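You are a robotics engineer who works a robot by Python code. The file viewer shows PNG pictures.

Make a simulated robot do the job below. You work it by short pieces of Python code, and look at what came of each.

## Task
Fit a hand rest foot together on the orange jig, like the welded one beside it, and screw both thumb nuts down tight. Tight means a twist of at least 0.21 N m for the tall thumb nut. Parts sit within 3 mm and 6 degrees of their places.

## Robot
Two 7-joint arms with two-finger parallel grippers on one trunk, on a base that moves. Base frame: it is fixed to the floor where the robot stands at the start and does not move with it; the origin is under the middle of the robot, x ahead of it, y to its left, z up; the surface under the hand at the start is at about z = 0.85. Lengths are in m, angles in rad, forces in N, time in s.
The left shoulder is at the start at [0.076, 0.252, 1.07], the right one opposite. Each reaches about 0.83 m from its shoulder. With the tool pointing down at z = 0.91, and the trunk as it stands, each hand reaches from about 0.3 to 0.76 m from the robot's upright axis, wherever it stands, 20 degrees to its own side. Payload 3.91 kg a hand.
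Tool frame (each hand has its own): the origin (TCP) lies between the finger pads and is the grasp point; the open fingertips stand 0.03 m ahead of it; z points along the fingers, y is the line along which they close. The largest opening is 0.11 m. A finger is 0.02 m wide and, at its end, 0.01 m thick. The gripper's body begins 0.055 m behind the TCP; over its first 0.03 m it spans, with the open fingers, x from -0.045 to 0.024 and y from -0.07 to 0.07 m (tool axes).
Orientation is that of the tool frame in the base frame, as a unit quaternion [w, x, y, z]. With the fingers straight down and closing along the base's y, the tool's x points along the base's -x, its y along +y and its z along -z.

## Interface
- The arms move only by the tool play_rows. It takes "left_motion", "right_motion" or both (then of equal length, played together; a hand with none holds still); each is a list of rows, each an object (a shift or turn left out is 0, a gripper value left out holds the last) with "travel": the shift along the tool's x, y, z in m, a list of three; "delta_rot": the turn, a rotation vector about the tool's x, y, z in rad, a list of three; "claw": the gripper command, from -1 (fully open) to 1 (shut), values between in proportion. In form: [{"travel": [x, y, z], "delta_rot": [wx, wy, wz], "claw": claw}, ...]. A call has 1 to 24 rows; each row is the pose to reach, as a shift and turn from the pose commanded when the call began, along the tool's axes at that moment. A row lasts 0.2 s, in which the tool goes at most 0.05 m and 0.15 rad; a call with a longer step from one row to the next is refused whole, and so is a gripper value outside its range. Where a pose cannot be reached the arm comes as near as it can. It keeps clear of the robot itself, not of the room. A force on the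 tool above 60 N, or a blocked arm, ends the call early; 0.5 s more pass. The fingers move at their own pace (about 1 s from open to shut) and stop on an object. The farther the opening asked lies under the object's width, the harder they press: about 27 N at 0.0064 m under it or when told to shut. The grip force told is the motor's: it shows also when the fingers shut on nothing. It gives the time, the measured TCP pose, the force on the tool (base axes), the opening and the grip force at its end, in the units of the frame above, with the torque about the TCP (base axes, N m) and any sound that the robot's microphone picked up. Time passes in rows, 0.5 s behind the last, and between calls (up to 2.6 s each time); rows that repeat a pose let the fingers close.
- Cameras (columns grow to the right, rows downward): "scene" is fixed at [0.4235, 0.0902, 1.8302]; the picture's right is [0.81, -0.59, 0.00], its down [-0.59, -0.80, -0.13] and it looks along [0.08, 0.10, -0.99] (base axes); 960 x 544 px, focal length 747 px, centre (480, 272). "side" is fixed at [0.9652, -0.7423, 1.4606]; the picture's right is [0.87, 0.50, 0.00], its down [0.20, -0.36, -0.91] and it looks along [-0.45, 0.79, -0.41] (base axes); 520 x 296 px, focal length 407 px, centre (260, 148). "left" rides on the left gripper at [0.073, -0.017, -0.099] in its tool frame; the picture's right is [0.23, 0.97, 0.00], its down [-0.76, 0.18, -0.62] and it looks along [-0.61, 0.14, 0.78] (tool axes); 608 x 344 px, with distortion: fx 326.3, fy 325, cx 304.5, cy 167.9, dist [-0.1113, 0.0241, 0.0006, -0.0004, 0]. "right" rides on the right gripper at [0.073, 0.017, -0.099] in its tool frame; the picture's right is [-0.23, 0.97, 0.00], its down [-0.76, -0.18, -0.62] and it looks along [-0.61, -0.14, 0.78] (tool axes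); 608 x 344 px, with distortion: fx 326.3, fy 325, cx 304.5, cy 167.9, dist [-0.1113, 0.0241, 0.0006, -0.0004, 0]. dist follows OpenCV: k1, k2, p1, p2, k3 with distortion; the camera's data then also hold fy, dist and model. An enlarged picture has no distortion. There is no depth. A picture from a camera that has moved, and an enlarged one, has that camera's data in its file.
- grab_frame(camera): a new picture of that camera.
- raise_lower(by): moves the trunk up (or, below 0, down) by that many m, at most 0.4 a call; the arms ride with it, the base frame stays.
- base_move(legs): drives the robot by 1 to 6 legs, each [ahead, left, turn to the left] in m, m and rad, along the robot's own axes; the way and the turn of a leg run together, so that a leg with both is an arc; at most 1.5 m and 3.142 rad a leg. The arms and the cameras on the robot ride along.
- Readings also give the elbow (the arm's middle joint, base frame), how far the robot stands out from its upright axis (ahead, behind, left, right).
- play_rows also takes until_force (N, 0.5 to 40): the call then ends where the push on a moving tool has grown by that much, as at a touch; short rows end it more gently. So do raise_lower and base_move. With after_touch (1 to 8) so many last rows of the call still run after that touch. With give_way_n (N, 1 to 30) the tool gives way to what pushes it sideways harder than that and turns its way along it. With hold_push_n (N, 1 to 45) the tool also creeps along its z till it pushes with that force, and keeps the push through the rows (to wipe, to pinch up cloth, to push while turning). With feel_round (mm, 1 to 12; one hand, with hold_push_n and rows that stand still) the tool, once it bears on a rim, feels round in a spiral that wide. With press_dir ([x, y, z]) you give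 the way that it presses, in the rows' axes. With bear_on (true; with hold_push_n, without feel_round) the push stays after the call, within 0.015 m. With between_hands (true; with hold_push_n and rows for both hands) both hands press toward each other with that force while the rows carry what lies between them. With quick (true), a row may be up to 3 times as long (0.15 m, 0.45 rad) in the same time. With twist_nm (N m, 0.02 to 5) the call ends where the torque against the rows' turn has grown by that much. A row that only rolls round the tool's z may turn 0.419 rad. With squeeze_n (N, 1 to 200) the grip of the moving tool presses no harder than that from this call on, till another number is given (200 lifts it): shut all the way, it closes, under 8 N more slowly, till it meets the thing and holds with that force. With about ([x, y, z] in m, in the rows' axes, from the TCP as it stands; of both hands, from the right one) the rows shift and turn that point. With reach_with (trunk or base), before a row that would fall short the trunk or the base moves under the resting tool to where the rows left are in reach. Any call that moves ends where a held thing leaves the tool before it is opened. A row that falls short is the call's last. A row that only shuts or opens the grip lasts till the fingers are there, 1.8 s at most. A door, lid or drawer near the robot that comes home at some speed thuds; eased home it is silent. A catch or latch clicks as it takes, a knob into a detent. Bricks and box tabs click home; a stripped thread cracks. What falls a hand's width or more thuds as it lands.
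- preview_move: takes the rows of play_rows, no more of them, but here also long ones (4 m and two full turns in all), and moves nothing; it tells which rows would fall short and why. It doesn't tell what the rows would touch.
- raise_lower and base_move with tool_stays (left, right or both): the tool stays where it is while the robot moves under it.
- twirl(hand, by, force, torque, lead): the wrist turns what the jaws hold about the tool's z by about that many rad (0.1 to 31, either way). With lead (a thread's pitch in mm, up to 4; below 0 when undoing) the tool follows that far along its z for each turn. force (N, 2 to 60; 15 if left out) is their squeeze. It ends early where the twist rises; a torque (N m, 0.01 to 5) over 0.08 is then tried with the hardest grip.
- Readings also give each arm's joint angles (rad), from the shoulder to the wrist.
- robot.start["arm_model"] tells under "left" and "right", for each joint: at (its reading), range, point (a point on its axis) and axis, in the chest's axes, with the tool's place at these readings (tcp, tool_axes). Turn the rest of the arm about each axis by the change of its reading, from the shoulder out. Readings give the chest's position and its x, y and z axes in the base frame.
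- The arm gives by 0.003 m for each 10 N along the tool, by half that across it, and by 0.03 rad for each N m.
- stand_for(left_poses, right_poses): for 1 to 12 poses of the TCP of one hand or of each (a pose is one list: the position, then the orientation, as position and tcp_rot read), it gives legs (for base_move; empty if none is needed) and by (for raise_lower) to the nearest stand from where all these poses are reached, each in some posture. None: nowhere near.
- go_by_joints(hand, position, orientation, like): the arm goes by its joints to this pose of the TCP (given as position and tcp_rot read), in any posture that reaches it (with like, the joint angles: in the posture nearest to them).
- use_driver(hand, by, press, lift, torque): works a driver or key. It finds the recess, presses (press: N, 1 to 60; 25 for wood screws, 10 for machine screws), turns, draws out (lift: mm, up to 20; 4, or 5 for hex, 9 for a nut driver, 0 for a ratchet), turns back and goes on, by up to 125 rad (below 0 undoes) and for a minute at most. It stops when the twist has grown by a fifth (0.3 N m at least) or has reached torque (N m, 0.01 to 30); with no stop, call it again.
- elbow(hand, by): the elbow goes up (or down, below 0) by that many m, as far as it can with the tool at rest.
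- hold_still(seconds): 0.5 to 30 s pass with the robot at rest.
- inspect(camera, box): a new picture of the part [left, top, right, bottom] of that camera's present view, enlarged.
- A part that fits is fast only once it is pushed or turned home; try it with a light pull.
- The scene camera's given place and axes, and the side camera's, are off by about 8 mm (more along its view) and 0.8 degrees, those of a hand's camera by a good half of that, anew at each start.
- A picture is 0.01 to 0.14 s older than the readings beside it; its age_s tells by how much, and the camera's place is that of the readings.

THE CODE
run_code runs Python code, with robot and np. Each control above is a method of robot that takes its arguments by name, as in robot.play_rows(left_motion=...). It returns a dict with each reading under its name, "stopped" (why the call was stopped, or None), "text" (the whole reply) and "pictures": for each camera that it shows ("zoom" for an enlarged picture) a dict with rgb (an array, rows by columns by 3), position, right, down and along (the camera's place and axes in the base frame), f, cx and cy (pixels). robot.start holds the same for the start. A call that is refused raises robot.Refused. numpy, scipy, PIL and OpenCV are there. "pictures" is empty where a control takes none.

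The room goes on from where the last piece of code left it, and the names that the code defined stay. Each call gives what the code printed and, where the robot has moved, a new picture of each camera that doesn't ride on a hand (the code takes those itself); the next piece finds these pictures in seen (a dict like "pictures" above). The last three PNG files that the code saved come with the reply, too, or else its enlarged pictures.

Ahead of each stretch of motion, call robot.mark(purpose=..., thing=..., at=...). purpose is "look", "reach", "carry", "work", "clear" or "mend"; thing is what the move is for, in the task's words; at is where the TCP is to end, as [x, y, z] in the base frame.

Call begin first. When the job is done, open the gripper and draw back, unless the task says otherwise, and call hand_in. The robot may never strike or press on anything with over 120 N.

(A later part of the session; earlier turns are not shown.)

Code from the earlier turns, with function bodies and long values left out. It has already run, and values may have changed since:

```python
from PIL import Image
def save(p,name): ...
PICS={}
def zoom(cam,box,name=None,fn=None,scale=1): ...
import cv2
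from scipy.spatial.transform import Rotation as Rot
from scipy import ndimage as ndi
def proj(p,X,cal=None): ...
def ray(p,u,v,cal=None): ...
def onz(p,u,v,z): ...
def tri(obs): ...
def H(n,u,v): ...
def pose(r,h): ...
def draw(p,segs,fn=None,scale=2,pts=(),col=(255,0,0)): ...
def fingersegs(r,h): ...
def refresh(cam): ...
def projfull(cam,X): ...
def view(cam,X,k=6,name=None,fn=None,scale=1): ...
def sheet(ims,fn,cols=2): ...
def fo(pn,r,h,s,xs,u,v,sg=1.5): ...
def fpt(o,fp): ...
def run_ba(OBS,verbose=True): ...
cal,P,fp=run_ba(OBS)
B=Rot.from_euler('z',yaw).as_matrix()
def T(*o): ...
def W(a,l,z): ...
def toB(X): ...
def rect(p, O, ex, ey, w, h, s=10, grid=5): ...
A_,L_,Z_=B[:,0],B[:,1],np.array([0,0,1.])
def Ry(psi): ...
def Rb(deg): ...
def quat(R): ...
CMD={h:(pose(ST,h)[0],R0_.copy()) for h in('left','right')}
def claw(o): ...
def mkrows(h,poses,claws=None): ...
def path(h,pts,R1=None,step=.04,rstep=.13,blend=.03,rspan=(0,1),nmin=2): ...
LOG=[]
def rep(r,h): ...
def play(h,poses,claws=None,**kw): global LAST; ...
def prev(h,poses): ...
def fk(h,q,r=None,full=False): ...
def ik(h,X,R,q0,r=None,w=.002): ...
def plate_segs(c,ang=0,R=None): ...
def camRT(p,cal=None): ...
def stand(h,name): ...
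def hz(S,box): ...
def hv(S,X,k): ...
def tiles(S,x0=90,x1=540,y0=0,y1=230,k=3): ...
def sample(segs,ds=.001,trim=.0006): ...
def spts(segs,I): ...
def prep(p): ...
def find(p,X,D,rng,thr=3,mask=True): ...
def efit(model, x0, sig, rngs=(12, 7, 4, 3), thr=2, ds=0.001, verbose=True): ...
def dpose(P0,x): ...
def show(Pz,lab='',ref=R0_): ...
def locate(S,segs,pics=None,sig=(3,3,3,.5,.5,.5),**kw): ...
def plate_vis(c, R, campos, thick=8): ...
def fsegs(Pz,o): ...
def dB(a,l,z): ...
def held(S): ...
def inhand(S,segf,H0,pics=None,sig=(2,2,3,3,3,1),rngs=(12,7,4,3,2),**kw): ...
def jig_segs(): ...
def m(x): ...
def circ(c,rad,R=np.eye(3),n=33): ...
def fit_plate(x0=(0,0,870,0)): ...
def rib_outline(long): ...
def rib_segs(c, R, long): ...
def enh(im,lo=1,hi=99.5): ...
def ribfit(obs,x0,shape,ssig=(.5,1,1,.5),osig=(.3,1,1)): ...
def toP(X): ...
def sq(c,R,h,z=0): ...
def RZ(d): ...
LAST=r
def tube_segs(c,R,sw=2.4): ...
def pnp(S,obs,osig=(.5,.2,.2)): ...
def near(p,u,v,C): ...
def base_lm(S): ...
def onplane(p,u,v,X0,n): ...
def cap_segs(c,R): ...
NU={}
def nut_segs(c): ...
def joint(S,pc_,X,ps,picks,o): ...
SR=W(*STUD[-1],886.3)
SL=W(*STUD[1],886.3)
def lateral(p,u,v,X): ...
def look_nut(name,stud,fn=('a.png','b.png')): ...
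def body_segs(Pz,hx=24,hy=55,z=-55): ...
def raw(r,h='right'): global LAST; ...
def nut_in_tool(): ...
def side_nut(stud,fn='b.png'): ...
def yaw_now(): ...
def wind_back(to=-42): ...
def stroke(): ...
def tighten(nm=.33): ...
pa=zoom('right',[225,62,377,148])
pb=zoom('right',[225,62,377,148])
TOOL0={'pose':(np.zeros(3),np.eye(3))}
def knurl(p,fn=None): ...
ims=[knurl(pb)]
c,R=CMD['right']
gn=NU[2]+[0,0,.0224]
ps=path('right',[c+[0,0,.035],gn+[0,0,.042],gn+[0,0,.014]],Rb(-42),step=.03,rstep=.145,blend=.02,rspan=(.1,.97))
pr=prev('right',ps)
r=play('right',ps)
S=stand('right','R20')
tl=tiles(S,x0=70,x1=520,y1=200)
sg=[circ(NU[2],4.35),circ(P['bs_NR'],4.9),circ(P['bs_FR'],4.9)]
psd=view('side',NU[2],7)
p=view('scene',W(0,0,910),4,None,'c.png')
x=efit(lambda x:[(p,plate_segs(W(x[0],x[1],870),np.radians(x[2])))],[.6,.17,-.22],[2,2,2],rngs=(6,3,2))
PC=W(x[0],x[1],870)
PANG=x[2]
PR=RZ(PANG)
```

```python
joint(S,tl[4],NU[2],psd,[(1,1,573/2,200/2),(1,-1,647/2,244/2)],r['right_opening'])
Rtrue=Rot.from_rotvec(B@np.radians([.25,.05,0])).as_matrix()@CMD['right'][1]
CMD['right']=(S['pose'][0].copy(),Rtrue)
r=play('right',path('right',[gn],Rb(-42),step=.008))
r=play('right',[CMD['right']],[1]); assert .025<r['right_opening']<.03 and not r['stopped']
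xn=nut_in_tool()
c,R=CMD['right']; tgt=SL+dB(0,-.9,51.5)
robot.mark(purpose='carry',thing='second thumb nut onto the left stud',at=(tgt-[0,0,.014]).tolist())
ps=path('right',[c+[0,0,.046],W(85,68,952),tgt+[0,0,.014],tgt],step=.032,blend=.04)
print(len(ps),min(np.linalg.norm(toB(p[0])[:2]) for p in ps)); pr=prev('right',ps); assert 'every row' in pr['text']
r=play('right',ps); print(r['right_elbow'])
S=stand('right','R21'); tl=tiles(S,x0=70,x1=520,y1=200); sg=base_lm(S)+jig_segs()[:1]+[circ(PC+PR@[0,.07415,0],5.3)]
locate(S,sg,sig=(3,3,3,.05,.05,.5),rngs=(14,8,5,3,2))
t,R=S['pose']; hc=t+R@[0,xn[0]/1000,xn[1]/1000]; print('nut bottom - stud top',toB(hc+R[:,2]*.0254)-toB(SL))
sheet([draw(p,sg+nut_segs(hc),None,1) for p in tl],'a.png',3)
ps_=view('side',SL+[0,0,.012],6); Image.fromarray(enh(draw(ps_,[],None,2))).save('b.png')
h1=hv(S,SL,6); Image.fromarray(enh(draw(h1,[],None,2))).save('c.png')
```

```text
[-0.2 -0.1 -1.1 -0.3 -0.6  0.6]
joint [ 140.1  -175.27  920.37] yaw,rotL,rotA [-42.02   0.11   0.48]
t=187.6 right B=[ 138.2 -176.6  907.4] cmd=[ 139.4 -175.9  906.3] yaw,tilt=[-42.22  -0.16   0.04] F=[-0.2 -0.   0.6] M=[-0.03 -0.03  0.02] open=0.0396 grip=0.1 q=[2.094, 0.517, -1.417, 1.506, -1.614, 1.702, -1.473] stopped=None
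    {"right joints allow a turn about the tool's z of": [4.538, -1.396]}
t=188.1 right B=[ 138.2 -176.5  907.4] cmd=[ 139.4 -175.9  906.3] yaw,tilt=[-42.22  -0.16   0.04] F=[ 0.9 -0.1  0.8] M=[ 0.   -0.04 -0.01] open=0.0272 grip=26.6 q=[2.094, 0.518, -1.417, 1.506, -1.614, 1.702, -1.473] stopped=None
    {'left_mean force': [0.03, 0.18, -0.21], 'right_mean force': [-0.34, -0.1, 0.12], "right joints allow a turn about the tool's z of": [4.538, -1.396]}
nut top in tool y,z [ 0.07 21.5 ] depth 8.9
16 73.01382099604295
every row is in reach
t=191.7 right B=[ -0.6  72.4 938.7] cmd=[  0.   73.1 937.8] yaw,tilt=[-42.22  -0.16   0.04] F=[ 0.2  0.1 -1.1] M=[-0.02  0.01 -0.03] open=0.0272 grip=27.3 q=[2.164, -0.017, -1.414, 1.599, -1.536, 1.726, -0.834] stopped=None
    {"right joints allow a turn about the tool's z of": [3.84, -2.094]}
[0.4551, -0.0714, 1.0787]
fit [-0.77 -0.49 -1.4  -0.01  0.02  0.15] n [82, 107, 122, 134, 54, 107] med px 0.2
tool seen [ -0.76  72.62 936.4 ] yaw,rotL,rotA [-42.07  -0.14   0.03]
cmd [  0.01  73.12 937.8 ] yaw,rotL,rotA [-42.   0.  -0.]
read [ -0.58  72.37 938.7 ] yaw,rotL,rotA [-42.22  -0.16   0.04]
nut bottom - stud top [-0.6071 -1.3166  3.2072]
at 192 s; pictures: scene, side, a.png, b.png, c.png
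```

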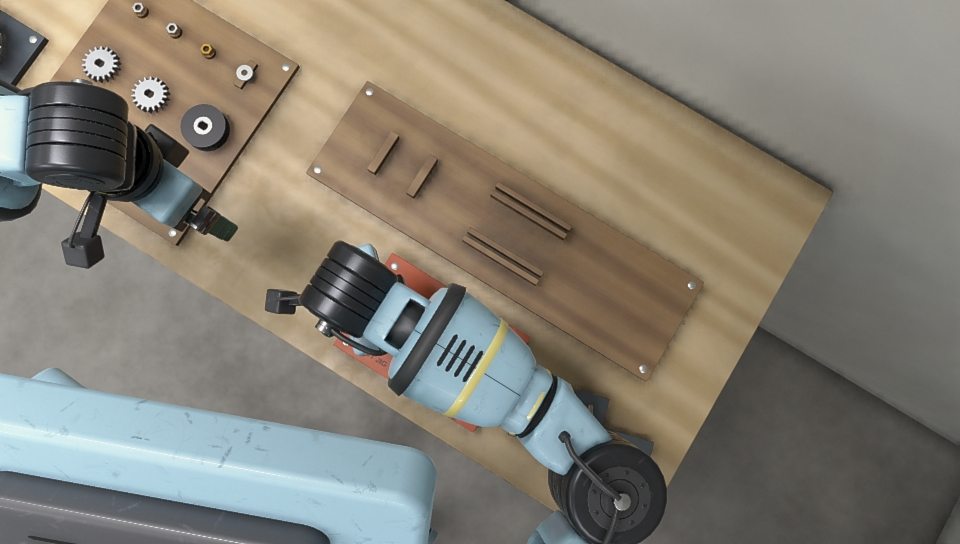

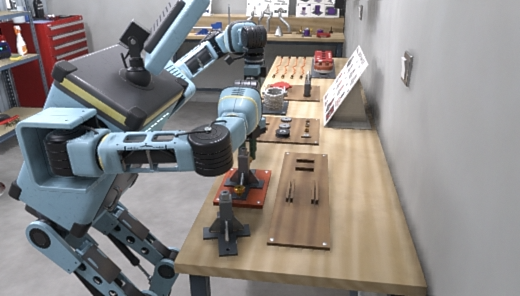

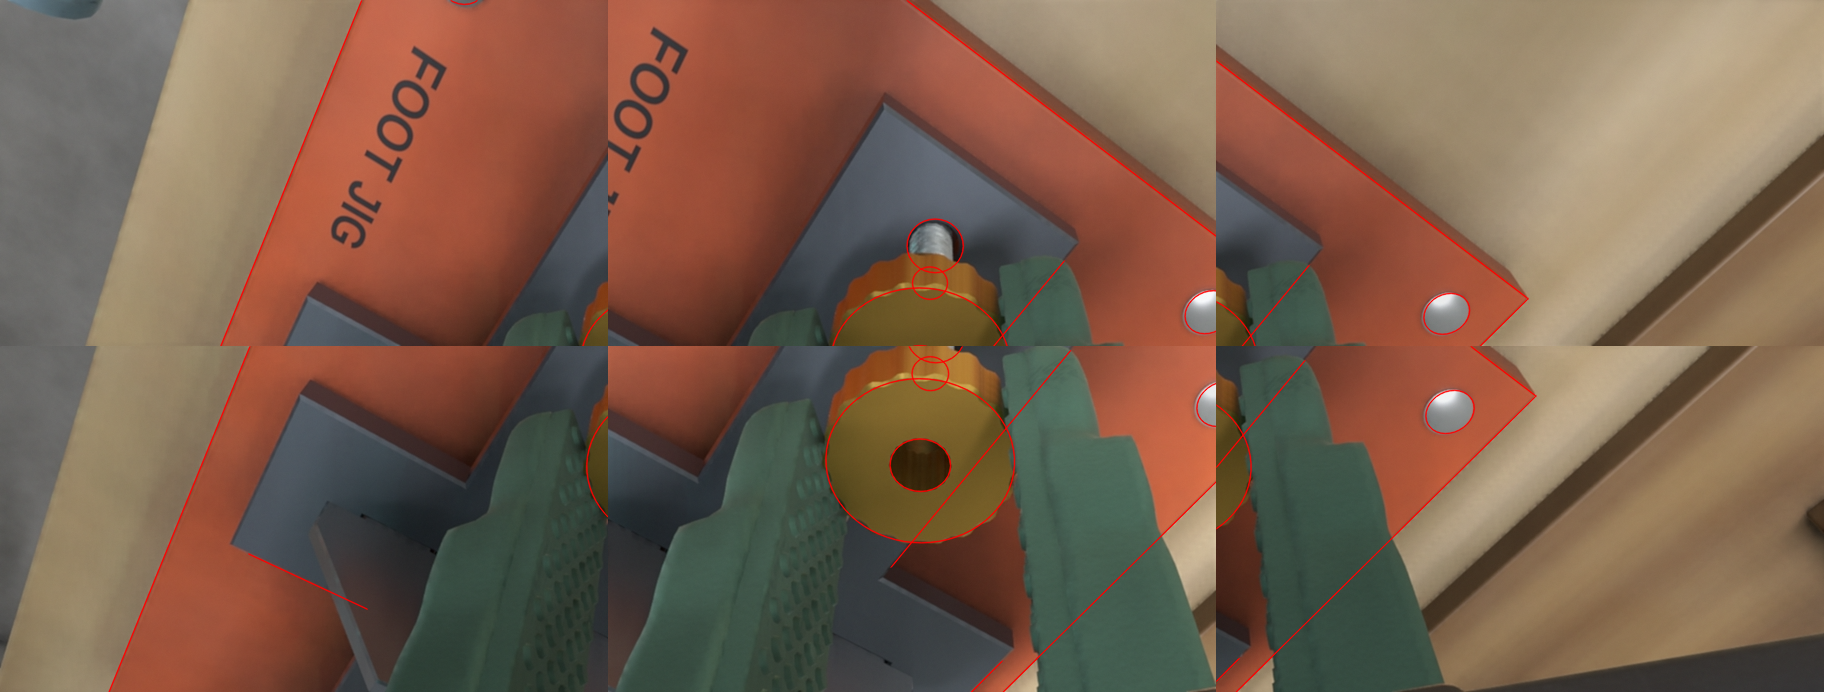

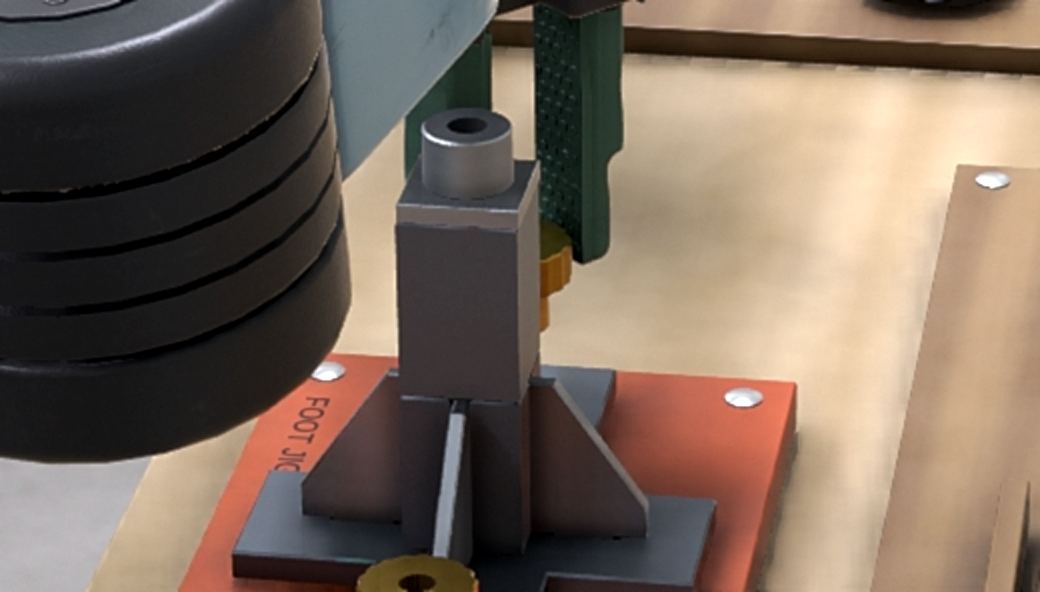

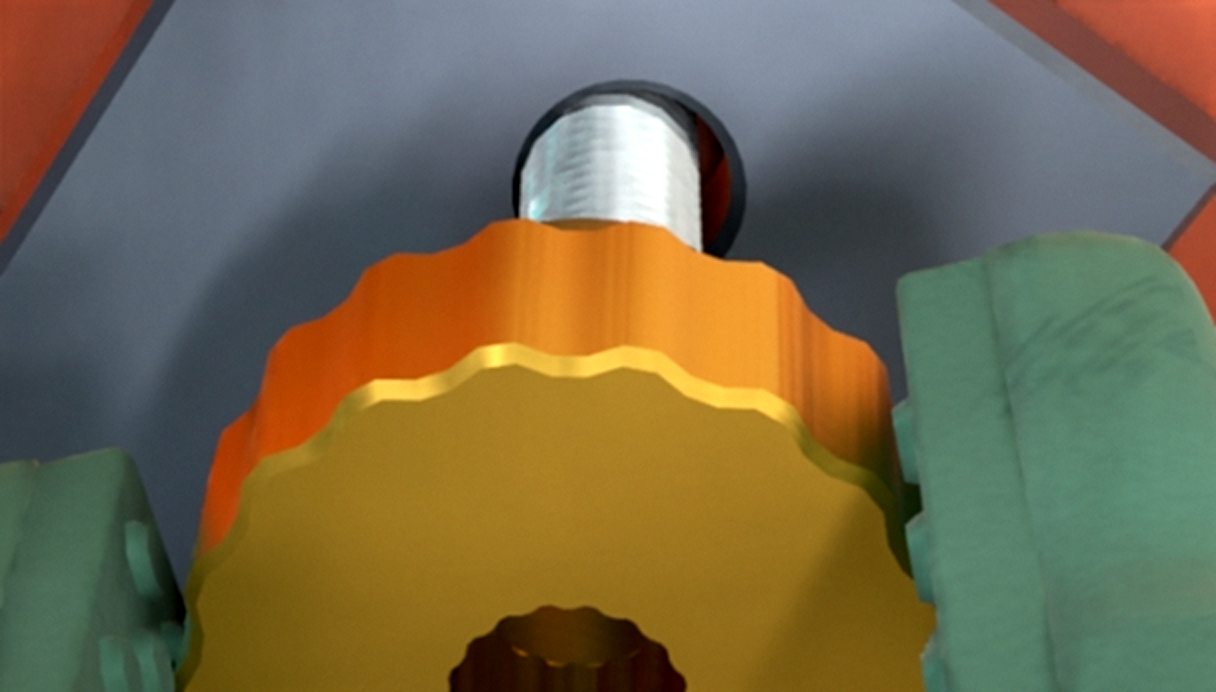

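```python
n1,a1=lateral(h1,611/2,215/2,SL); _,b1=lateral(h1,*proj(h1,hc),SL)
n2,b2=lateral(ps_,549.5/2,315/2,SL); _,a2=lateral(PICS['s_st_L'],*proj(PICS['s_st_L'],SL+.0002*np.array([.87,.5,0])),SL)
off=np.linalg.solve([n1,n2],[b1-a1,b2-8-a2]); print(n1,a1,b1,n2,a2,b2,'nut-stud',off)
off=(off+[-.61,-1.32])/2; assert np.linalg.norm(off-[-.61,-1.32])<.6
c,R=CMD['right']; c1=c-dB(*off,0)
zs=[.5,1.5,2.7,4,5.5,7.5,10,12,13.5,15,16.5,18,19.5]
r=play('right',[(c1+dB(0,0,-z),R) for z in zs],until_force=3); print(r['right_elbow'])
xn=nut_in_tool()
S=stand('right','R22'); tl=tiles(S,x0=70,x1=520,y1=200); sg=base_lm(S)+jig_segs()[:1]
locate(S,sg,sig=(3,3,3,.05,.05,.5),rngs=(14,8,5,3,2))
sheet([draw(p,sg,None,1) for p in tl],'b.png',3)
```

```text
[-0.8308 -0.5565] -0.10201696423625876 1.2806792097101871 [0.9862 0.1656] 0.20060923816038698 7.597577182540222 nut-stud [-0.2593 -2.0974]
t=193.6 right B=[  0.5  73.8 932.4] cmd=[  0.5  73.8 932.4] yaw,tilt=[-42.22  -0.1   -0.06] F=[-0.3  0.  -1. ] M=[ 0.01 -0.    0.05] open=0.0272 grip=26.9 q=[2.157, -0.021, -1.422, 1.593, -1.543, 1.719, -0.838] stopped=stopped in row 7 (right hand): the force on the tool changed by as much as was asked; the commanded pose now lies on the row's line, as far along as the tool got
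    {"right joints allow a turn about the tool's z of": [3.84, -2.094], 'stopped in row 7 (right hand)': "the force on the tool changed by as much as was asked; the commanded pose now lies on the row's line, as far along as the tool got"}
[0.4566, -0.0716, 1.077]
nut top in tool y,z [ 0.07 21.48] depth 8.9
fit [-0.5   0.48 -0.88 -0.    0.01  0.16] n [81, 88, 109, 131, 48, 102] med px 0.22
tool seen [  0.01  74.24 931.52] yaw,rotL,rotA [-42.05  -0.08  -0.06]
cmd [  0.51  73.77 932.4 ] yaw,rotL,rotA [-42.   0.  -0.]
read [  0.51  73.77 932.4 ] yaw,rotL,rotA [-42.22  -0.1   -0.06]
at 194 s; pictures: scene, side, a.png, b.png
```

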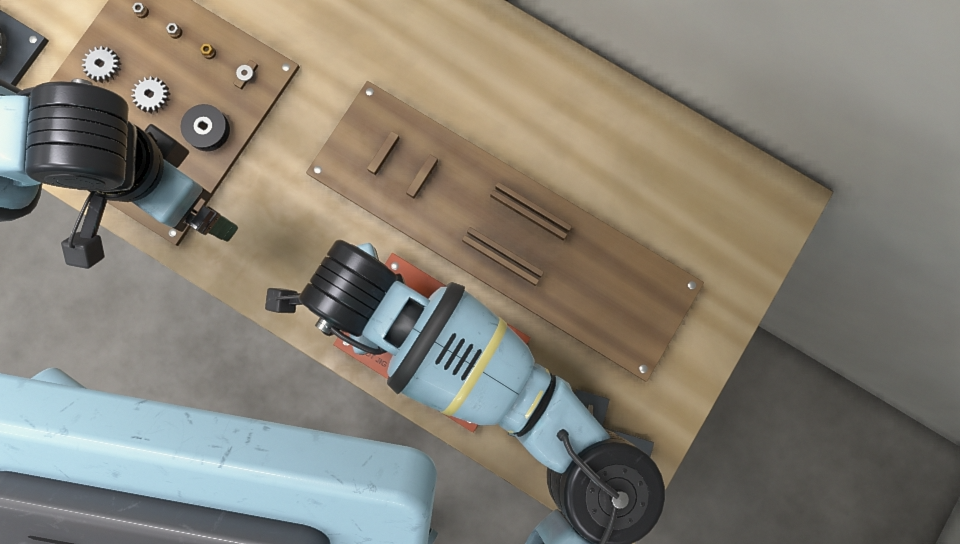

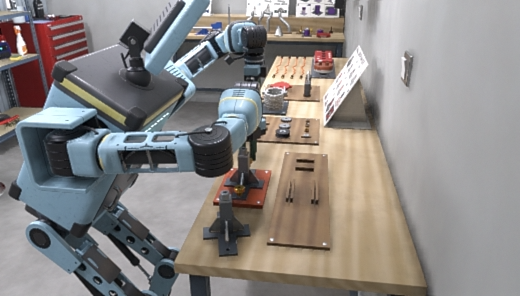

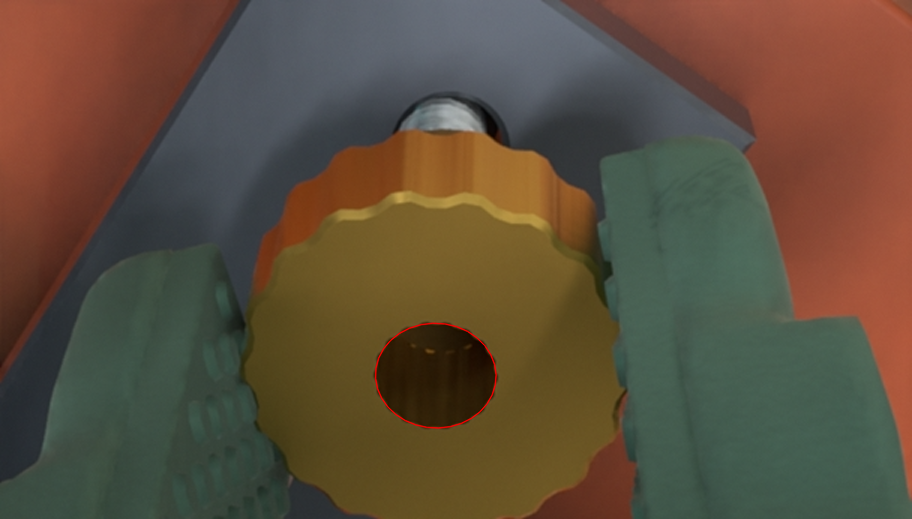

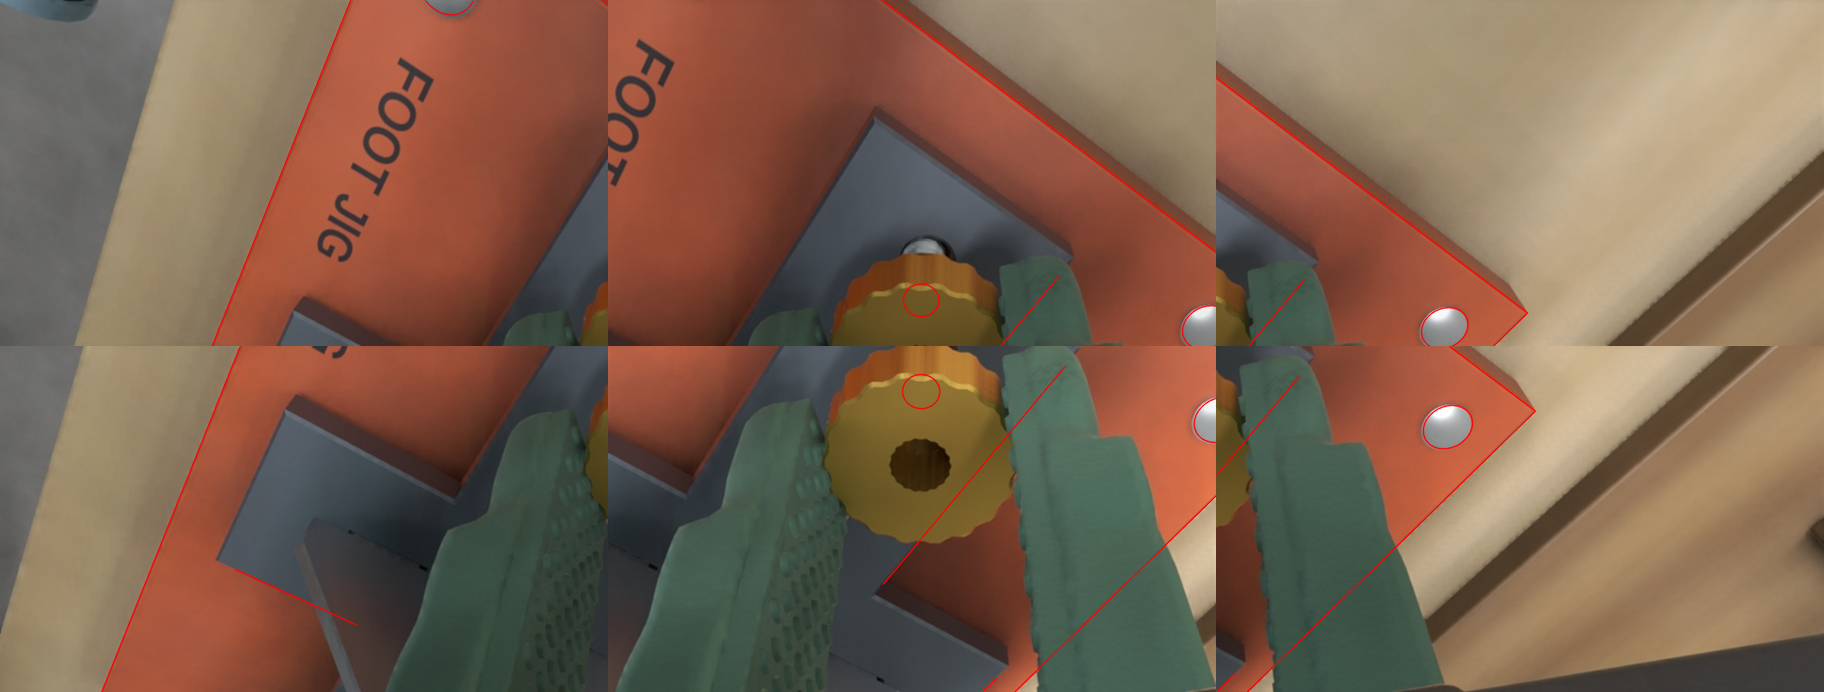

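```python
ex=n2[0]*A_+n2[1]*L_
p=view('side',SL+[0,0,.012],10); im1=enh(rect(p,SL+[0,0,.012],ex,-Z_,44,50,16)); im0=enh(rect(PICS['s_st_L'],SL+[0,0,.012],ex,-Z_,44,50,16))
sheet([im1,im0],'a.png')
draw(p,fsegs(S['pose'],r['right_opening']),'b.png',2.5);
```

```text
at 194 s; pictures: a.png, b.png
```

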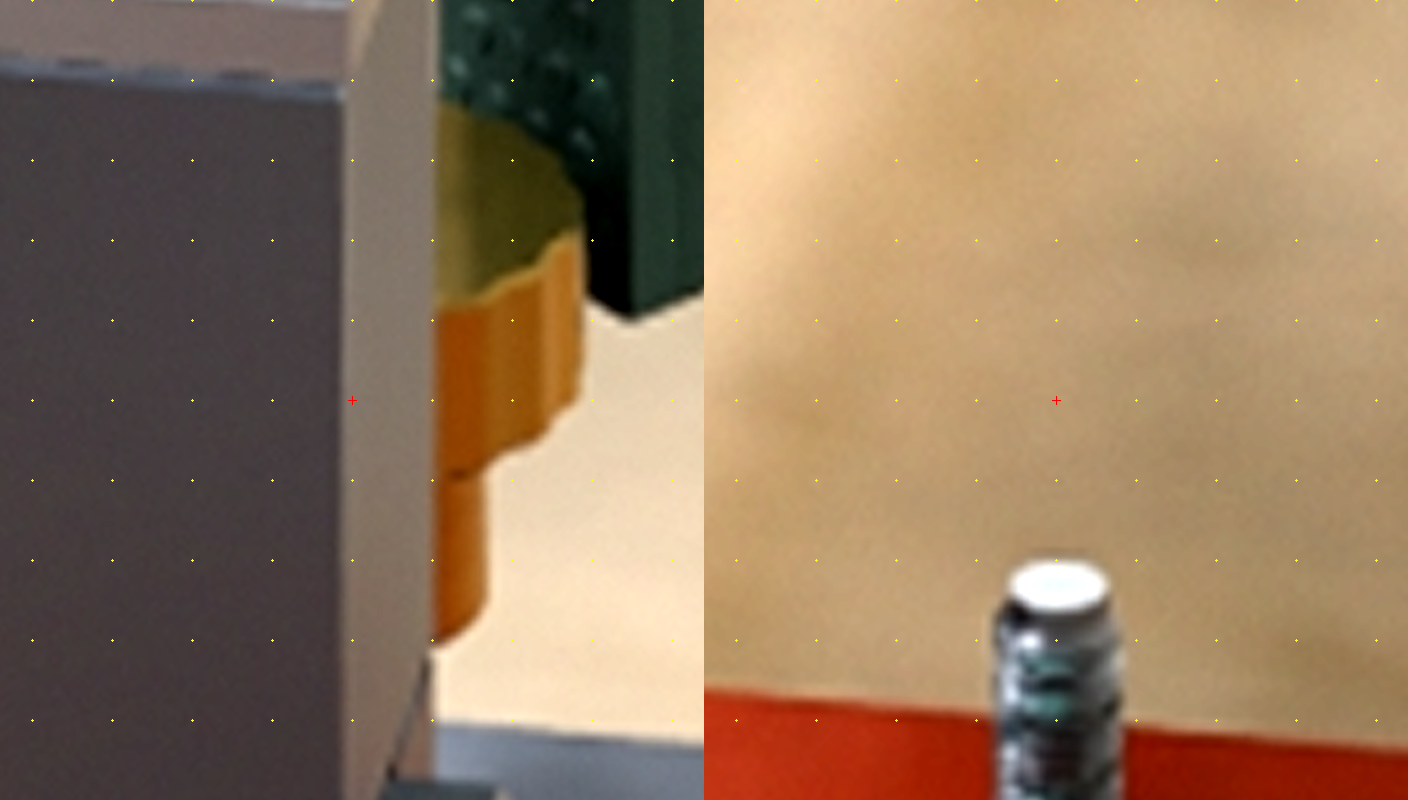

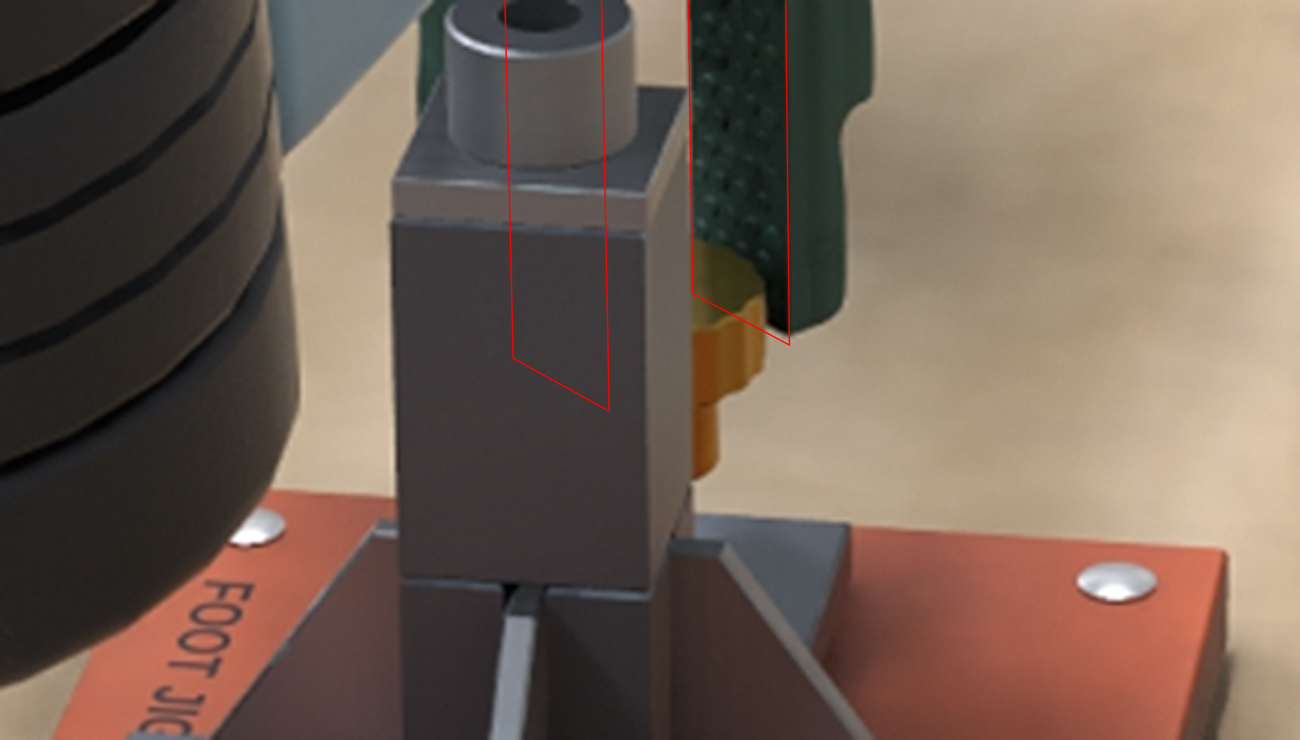

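```python
robot.mark(purpose='work',thing='second thumb nut: screw it down tight',at=np.r_[SL[:2],.918].tolist())
rows=[{'delta_rot':[0,0,a]} for a in np.radians([2,5,9,14,19,24,29,34,39,44])]
r=raw(robot.play_rows(right_motion=rows,hold_push_n=4,twist_nm=.15)); print(r['right_elbow'])
xn=nut_in_tool()
def side_nut2(fn='b.png'):
    p=view('side',SL+[0,0,.012],10); Image.fromarray(enh(rect(p,SL+[0,0,.012],ex,-Z_,44,64,14))).save(fn)
side_nut2()
```

```text
t=195.9 right B=[  0.3  74.5 923.2] cmd=[  0.3  74.5 923.2] yaw,tilt=[-85.92   0.02  -0.16] F=[-2.8 -1.6  2.3] M=[-0.05  0.04  0.02] open=0.0272 grip=27.2 q=[2.145, -0.021, -1.438, 1.595, -1.553, 1.705, -0.077] stopped=None
    {"right joints allow a turn about the tool's z of": [3.142, -2.793]}
[0.4597, -0.0741, 1.073]
nut top in tool y,z [ 0.19 21.42] depth 9.0
at 196 s; pictures: scene, side, a.png, b.png
```

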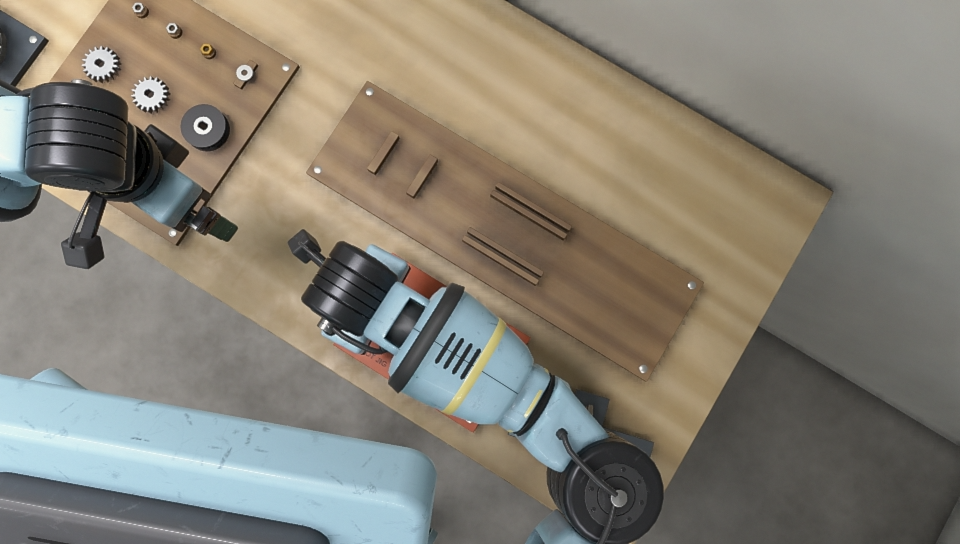

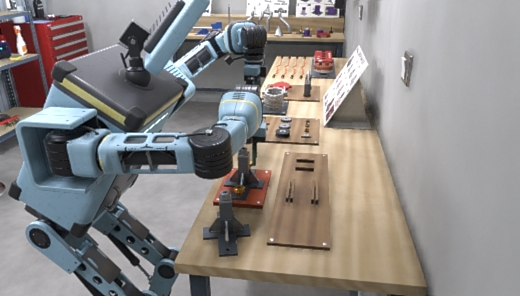

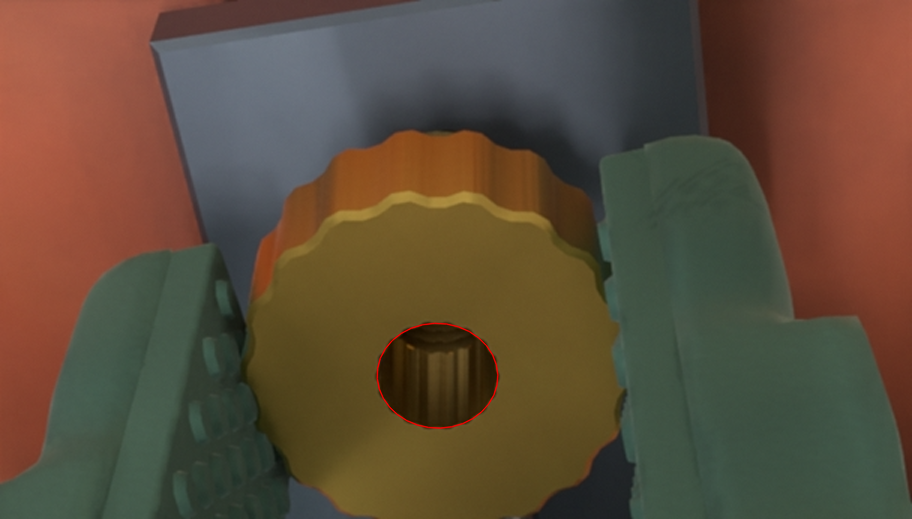

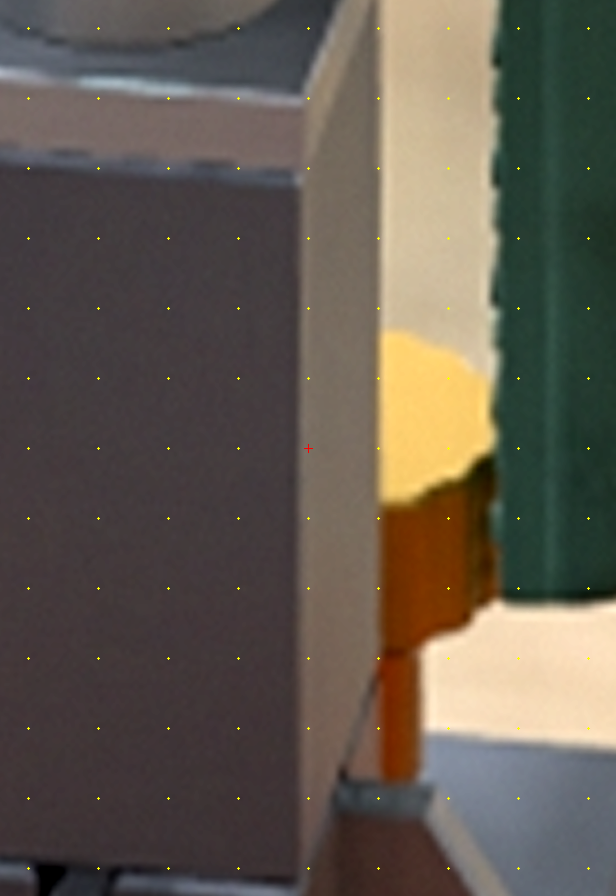

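```python
R=pose(LAST,'right')[1]; d=R.T@dB(-.4,-.25,0)
rows=[{'delta_rot':[0,0,a],'travel':d.tolist()} for a in np.radians([6,18,32,44,52])]
r=raw(robot.play_rows(right_motion=rows,hold_push_n=3,twist_nm=.15))
def brief(r):
    global LAST
    LAST=r; LOG.append(r); CMD['right']=pose(r,'right')
    print(r['time_s'],toB(r['right_position']).round(1),round(yaw_now(),1),'F',(np.array(r['right_wrist_force'])@B).round(1),'Mz',r['right_torque'][2],'open',r['right_opening'],'elb',r['right_elbow'][2],r['stopped'],[k+':'+str(r[k]) for k in r if 'sound' in k or 'heard' in k]); return r
def wind_back(to=-42):
    d=to-yaw_now(); n=int(np.ceil(abs(d)/23)); f=np.arange(1,n+1)/n
    return brief(robot.play_rows(right_motion=[{'claw':claw(.035)}]+[{'delta_rot':[0,0,-np.radians(d*k)]} for k in f]))
def stroke():
    rows=[{'claw':1}]+[{'delta_rot':[0,0,np.radians(a)],'travel':[0,0,.00125*a/360]} for a in(10,28,46,64,82,96)]
    return brief(robot.play_rows(right_motion=rows,twist_nm=.11,squeeze_n=12))
NS=0
if not r['stopped']:
    for k in range(3):
        wind_back(); r=stroke(); NS+=1
        if r['stopped']: break
xn=nut_in_tool(); side_nut2()
```

```text
t=197.4 right B=[  0.5  74.4 923. ] cmd=[  0.5  74.4 923. ] yaw,tilt=[-138.25   -0.02   -0.11] F=[ 1.3 -2.7  3.1] M=[0.01 0.06 0.02] open=0.0272 grip=27.4 q=[2.147, -0.021, -1.442, 1.593, -1.552, 1.703, 0.838] stopped=None
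    {"right joints allow a turn about the tool's z of": [2.094, -3.84]}
199.7 [  0.   75.5 923.1] -41.7 F [-0.3 -0.5 -0.3] Mz 0.0 open 0.0348 elb 1.0687 None []
202.0 [  1.8  74.5 922.6] -138.0 F [ 0.5  0.2 -0.5] Mz 0.01 open 0.0275 elb 1.0691 None []
203.9 [  1.5  75.1 922.6] -41.6 F [-0.5 -0.4 -0.5] Mz -0.01 open 0.035 elb 1.0681 None []
206.2 [  1.5  74.4 922.2] -138.4 F [3.3 0.4 0.8] Mz 0.05 open 0.0273 elb 1.0681 None []
208.0 [ -0.7  73.1 921.2] -41.3 F [0.5 0.4 1.2] Mz -0.03 open 0.0345 elb 1.065 None []
210.3 [  1.1  73.7 921.6] -137.7 F [ 2.1 -2.9 -0.5] Mz 0.04 open 0.0266 elb 1.0734 None []
nut top in tool y,z [ 0.33 19.89] depth 10.5
at 210 s; pictures: scene, side, a.png, b.png
```

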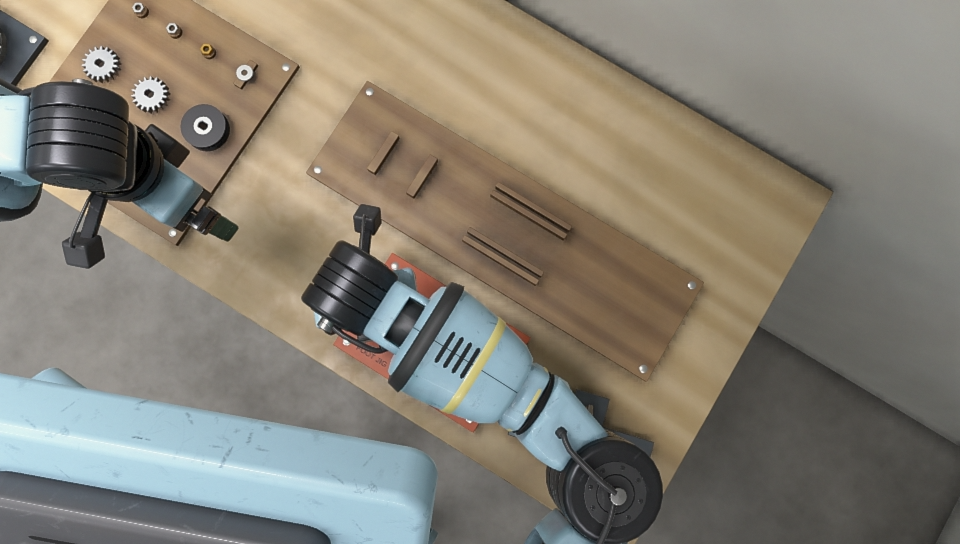

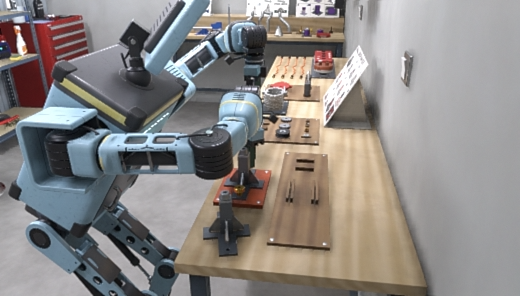

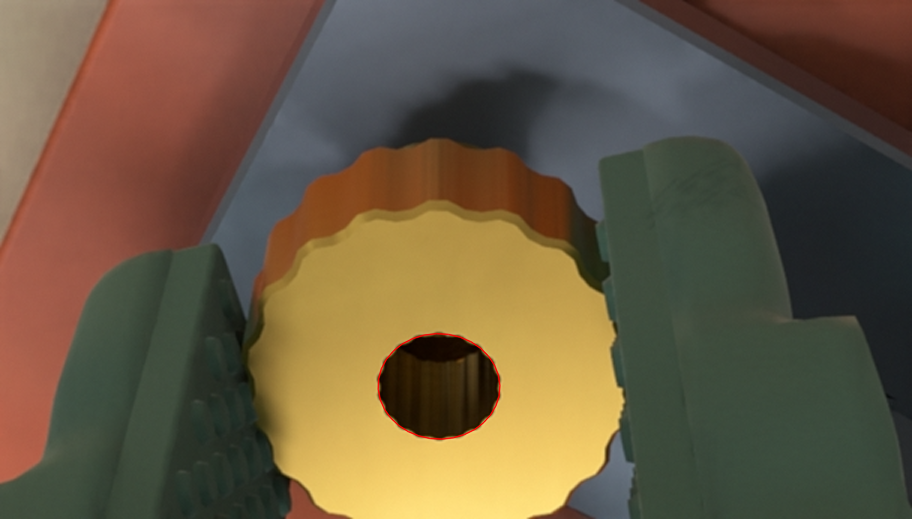

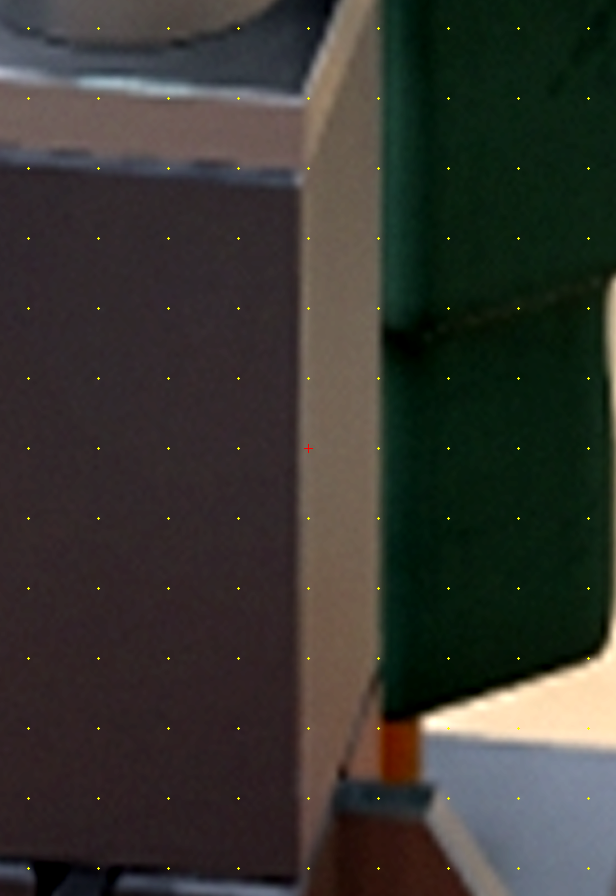

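```python
ims=[]
def sn(): return enh(rect(view('side',SL+[0,0,.012],10),SL+[0,0,.012]+ex*.01,ex,-Z_,24,40,16))
for k in range(3):
    wind_back(); ims.append(sn()); r=stroke(); NS+=1
    if r['stopped']: break
sheet(ims,'b.png',3); xn=nut_in_tool()
```

```text
212.7 [  0.7  73.4 922.2] -41.6 F [ 0.4 -0.4 -0.1] Mz -0.01 open 0.0347 elb 1.071 None []
214.9 [  0.9  74.4 920.8] -137.8 F [ 1.  -0.8  0.5] Mz 0.04 open 0.0272 elb 1.0686 None []
216.8 [  0.3  73.5 920.1] -41.6 F [-0.2  0.3  0. ] Mz 0.0 open 0.0351 elb 1.0677 None []
219.1 [  0.9  74.7 920.8] -137.8 F [ 1.6 -2.   0. ] Mz 0.06 open 0.0277 elb 1.0685 None []
220.9 [  0.6  73.7 920.9] -41.9 F [ 0.5 -0.3  0.5] Mz 0.02 open 0.0364 elb 1.0683 None []
223.4 [  0.4  74.2 920.6] -138.0 F [ 1.3 -0.5 -0.1] Mz 0.06 open 0.0276 elb 1.0693 None []
nut top in tool y,z [ 0.31 19.75] depth 10.7
at 223 s; pictures: scene, side, b.png, a.png
```

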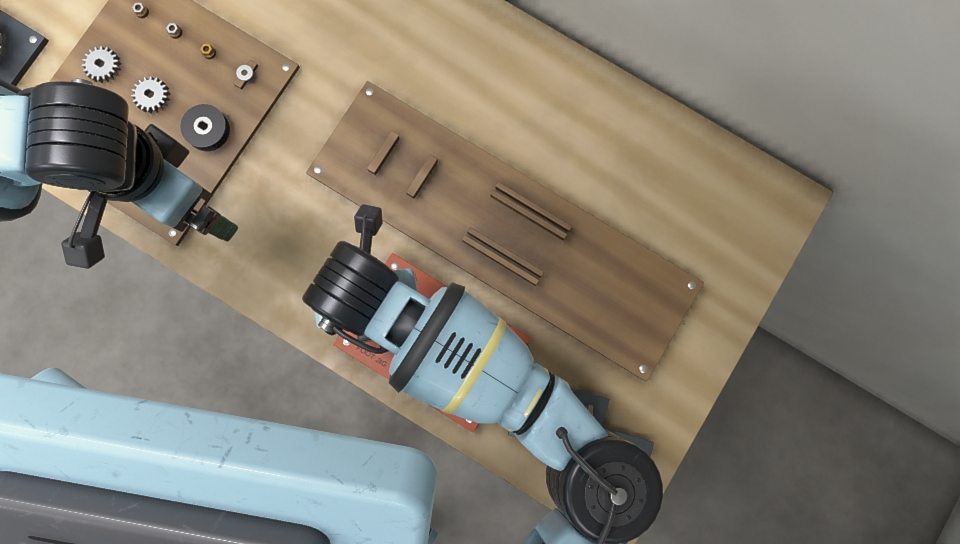

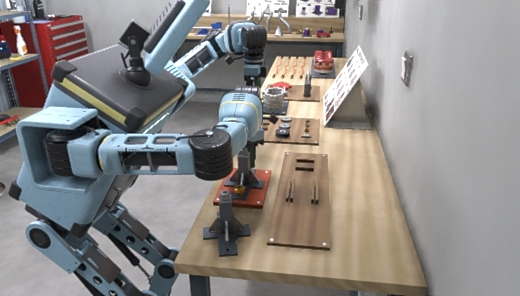

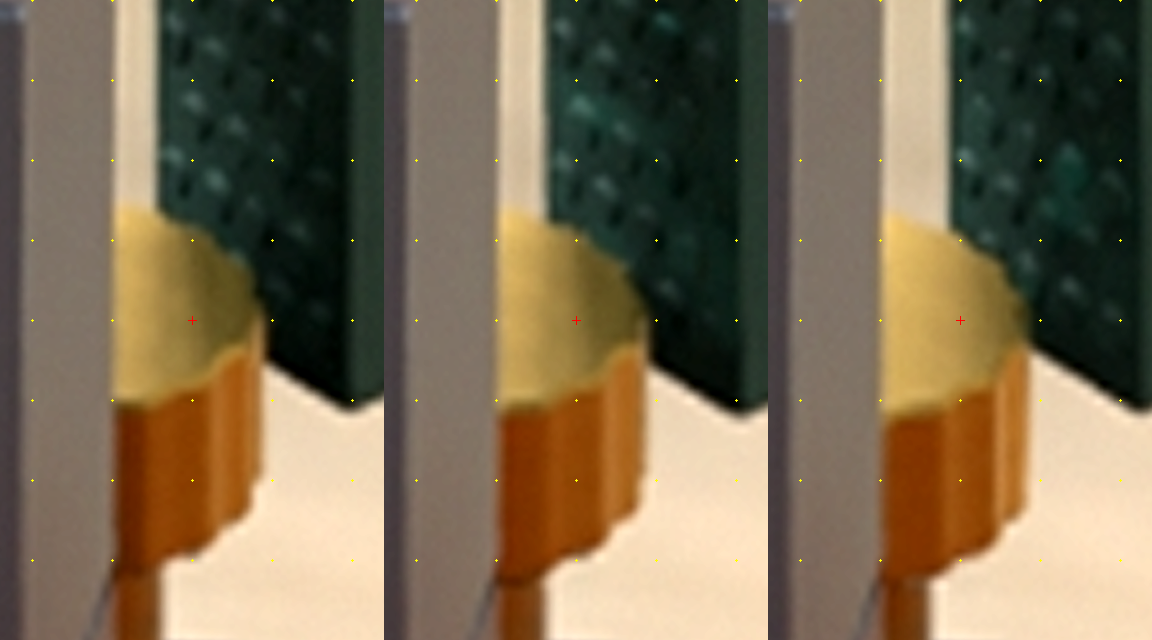

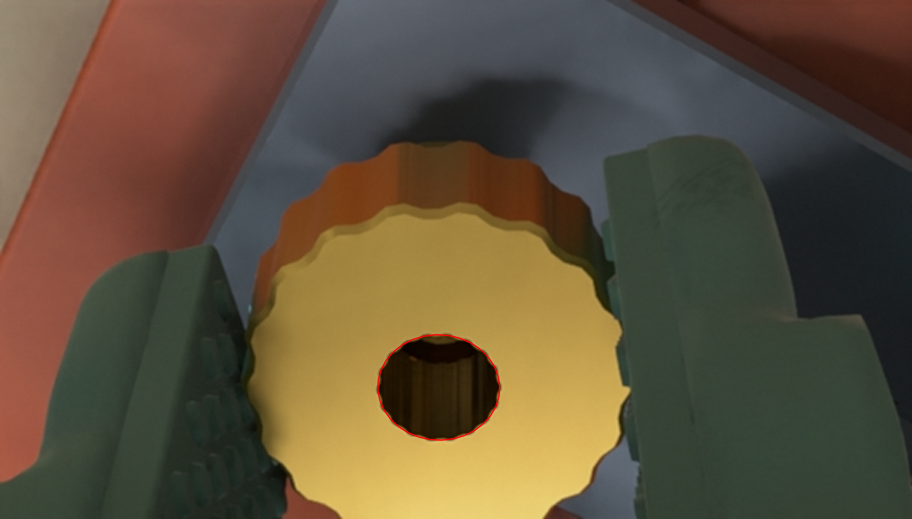

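```python
for k in range(10):
    r=wind_back()
    if r['stopped'] or r['right_elbow'][2]<1.052: break
    r=stroke(); NS+=1
    if r['stopped'] or r['right_torque'][2]>.12: break
print(NS); sheet([sn()],'b.png',1); xn=nut_in_tool()
```

```text
225.6 [ -0.6  73.7 919.8] -41.9 F [ 0.3  0.7 -1. ] Mz 0.01 open 0.0345 elb 1.0681 None []
227.9 [  0.   73.9 919.5] -138.3 F [ 1.5 -2.6 -0.5] Mz 0.04 open 0.027 elb 1.0642 None []
229.8 [ -0.2  74.8 919.9] -41.7 F [ 0.5  0.  -0.3] Mz -0.01 open 0.0349 elb 1.0662 None []
232.3 [  0.1  73.7 919.5] -137.9 F [ 1.4 -1.3 -0.9] Mz 0.05 open 0.0267 elb 1.0692 None []
234.2 [ -1.   75.7 920.3] -41.6 F [ 0.4  0.4 -0.2] Mz 0.0 open 0.0347 elb 1.0686 None []
236.4 [  1.9  74.8 920.7] -138.1 F [ 2.4  1.  -0.3] Mz 0.01 open 0.0268 elb 1.0669 None []
238.3 [  0.1  74.6 920.8] -41.4 F [ 0.6 -0.4 -0.7] Mz -0.02 open 0.0351 elb 1.0669 None []
240.6 [  0.5  74.3 920.4] -138.1 F [ 1.3 -2.4  3.2] Mz 0.04 open 0.0274 elb 1.0671 None []
242.4 [ -0.3  74.2 920.1] -41.6 F [ 0.2  0.2 -0.3] Mz -0.02 open 0.0345 elb 1.0672 None []
244.7 [  0.4  75.3 919.7] -137.7 F [ 1.7 -1.3 -0.6] Mz 0.05 open 0.0277 elb 1.0704 None []
246.6 [ -0.9  75.4 918.8] -41.9 F [0.4 0.4 0.2] Mz -0.02 open 0.0344 elb 1.0697 None []
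249.3 [  1.3  74.5 918.6] -137.8 F [-0.8 -0.   0.4] Mz -0.02 open 0.0274 elb 1.0676 None []
251.9 [  1.2  75.  918.3] -42.2 F [ 0.4 -0.1 -0.9] Mz -0.03 open 0.035 elb 1.0673 None []
254.8 [  1.   74.3 918.5] -138.3 F [ 0.3 -2.3 -1.9] Mz 0.03 open 0.0268 elb 1.0649 None []
257.2 [ -0.   74.6 919.1] -42.0 F [-0.6 -1.  -0.9] Mz 0.01 open 0.0348 elb 1.0647 None []
259.9 [  1.3  73.6 918.3] -138.3 F [ 1.9 -2.8  0.1] Mz 0.02 open 0.0273 elb 1.0685 None []
261.8 [  1.   73.9 918.3] -41.3 F [-0.6  0.  -0.4] Mz 0.01 open 0.0351 elb 1.0684 None []
263.9 [  0.9  73.5 918. ] -99.3 F [-0.3  0.1 -0.3] Mz -0.04 open 0.0271 elb 1.0686 stopped in row 6 (right hand): the torque grew by the amount asked; the commanded pose is now the measured one []
15
nut top in tool y,z [ 0.23 20.67] depth 9.7
at 264 s; pictures: scene, side, b.png, a.png
```

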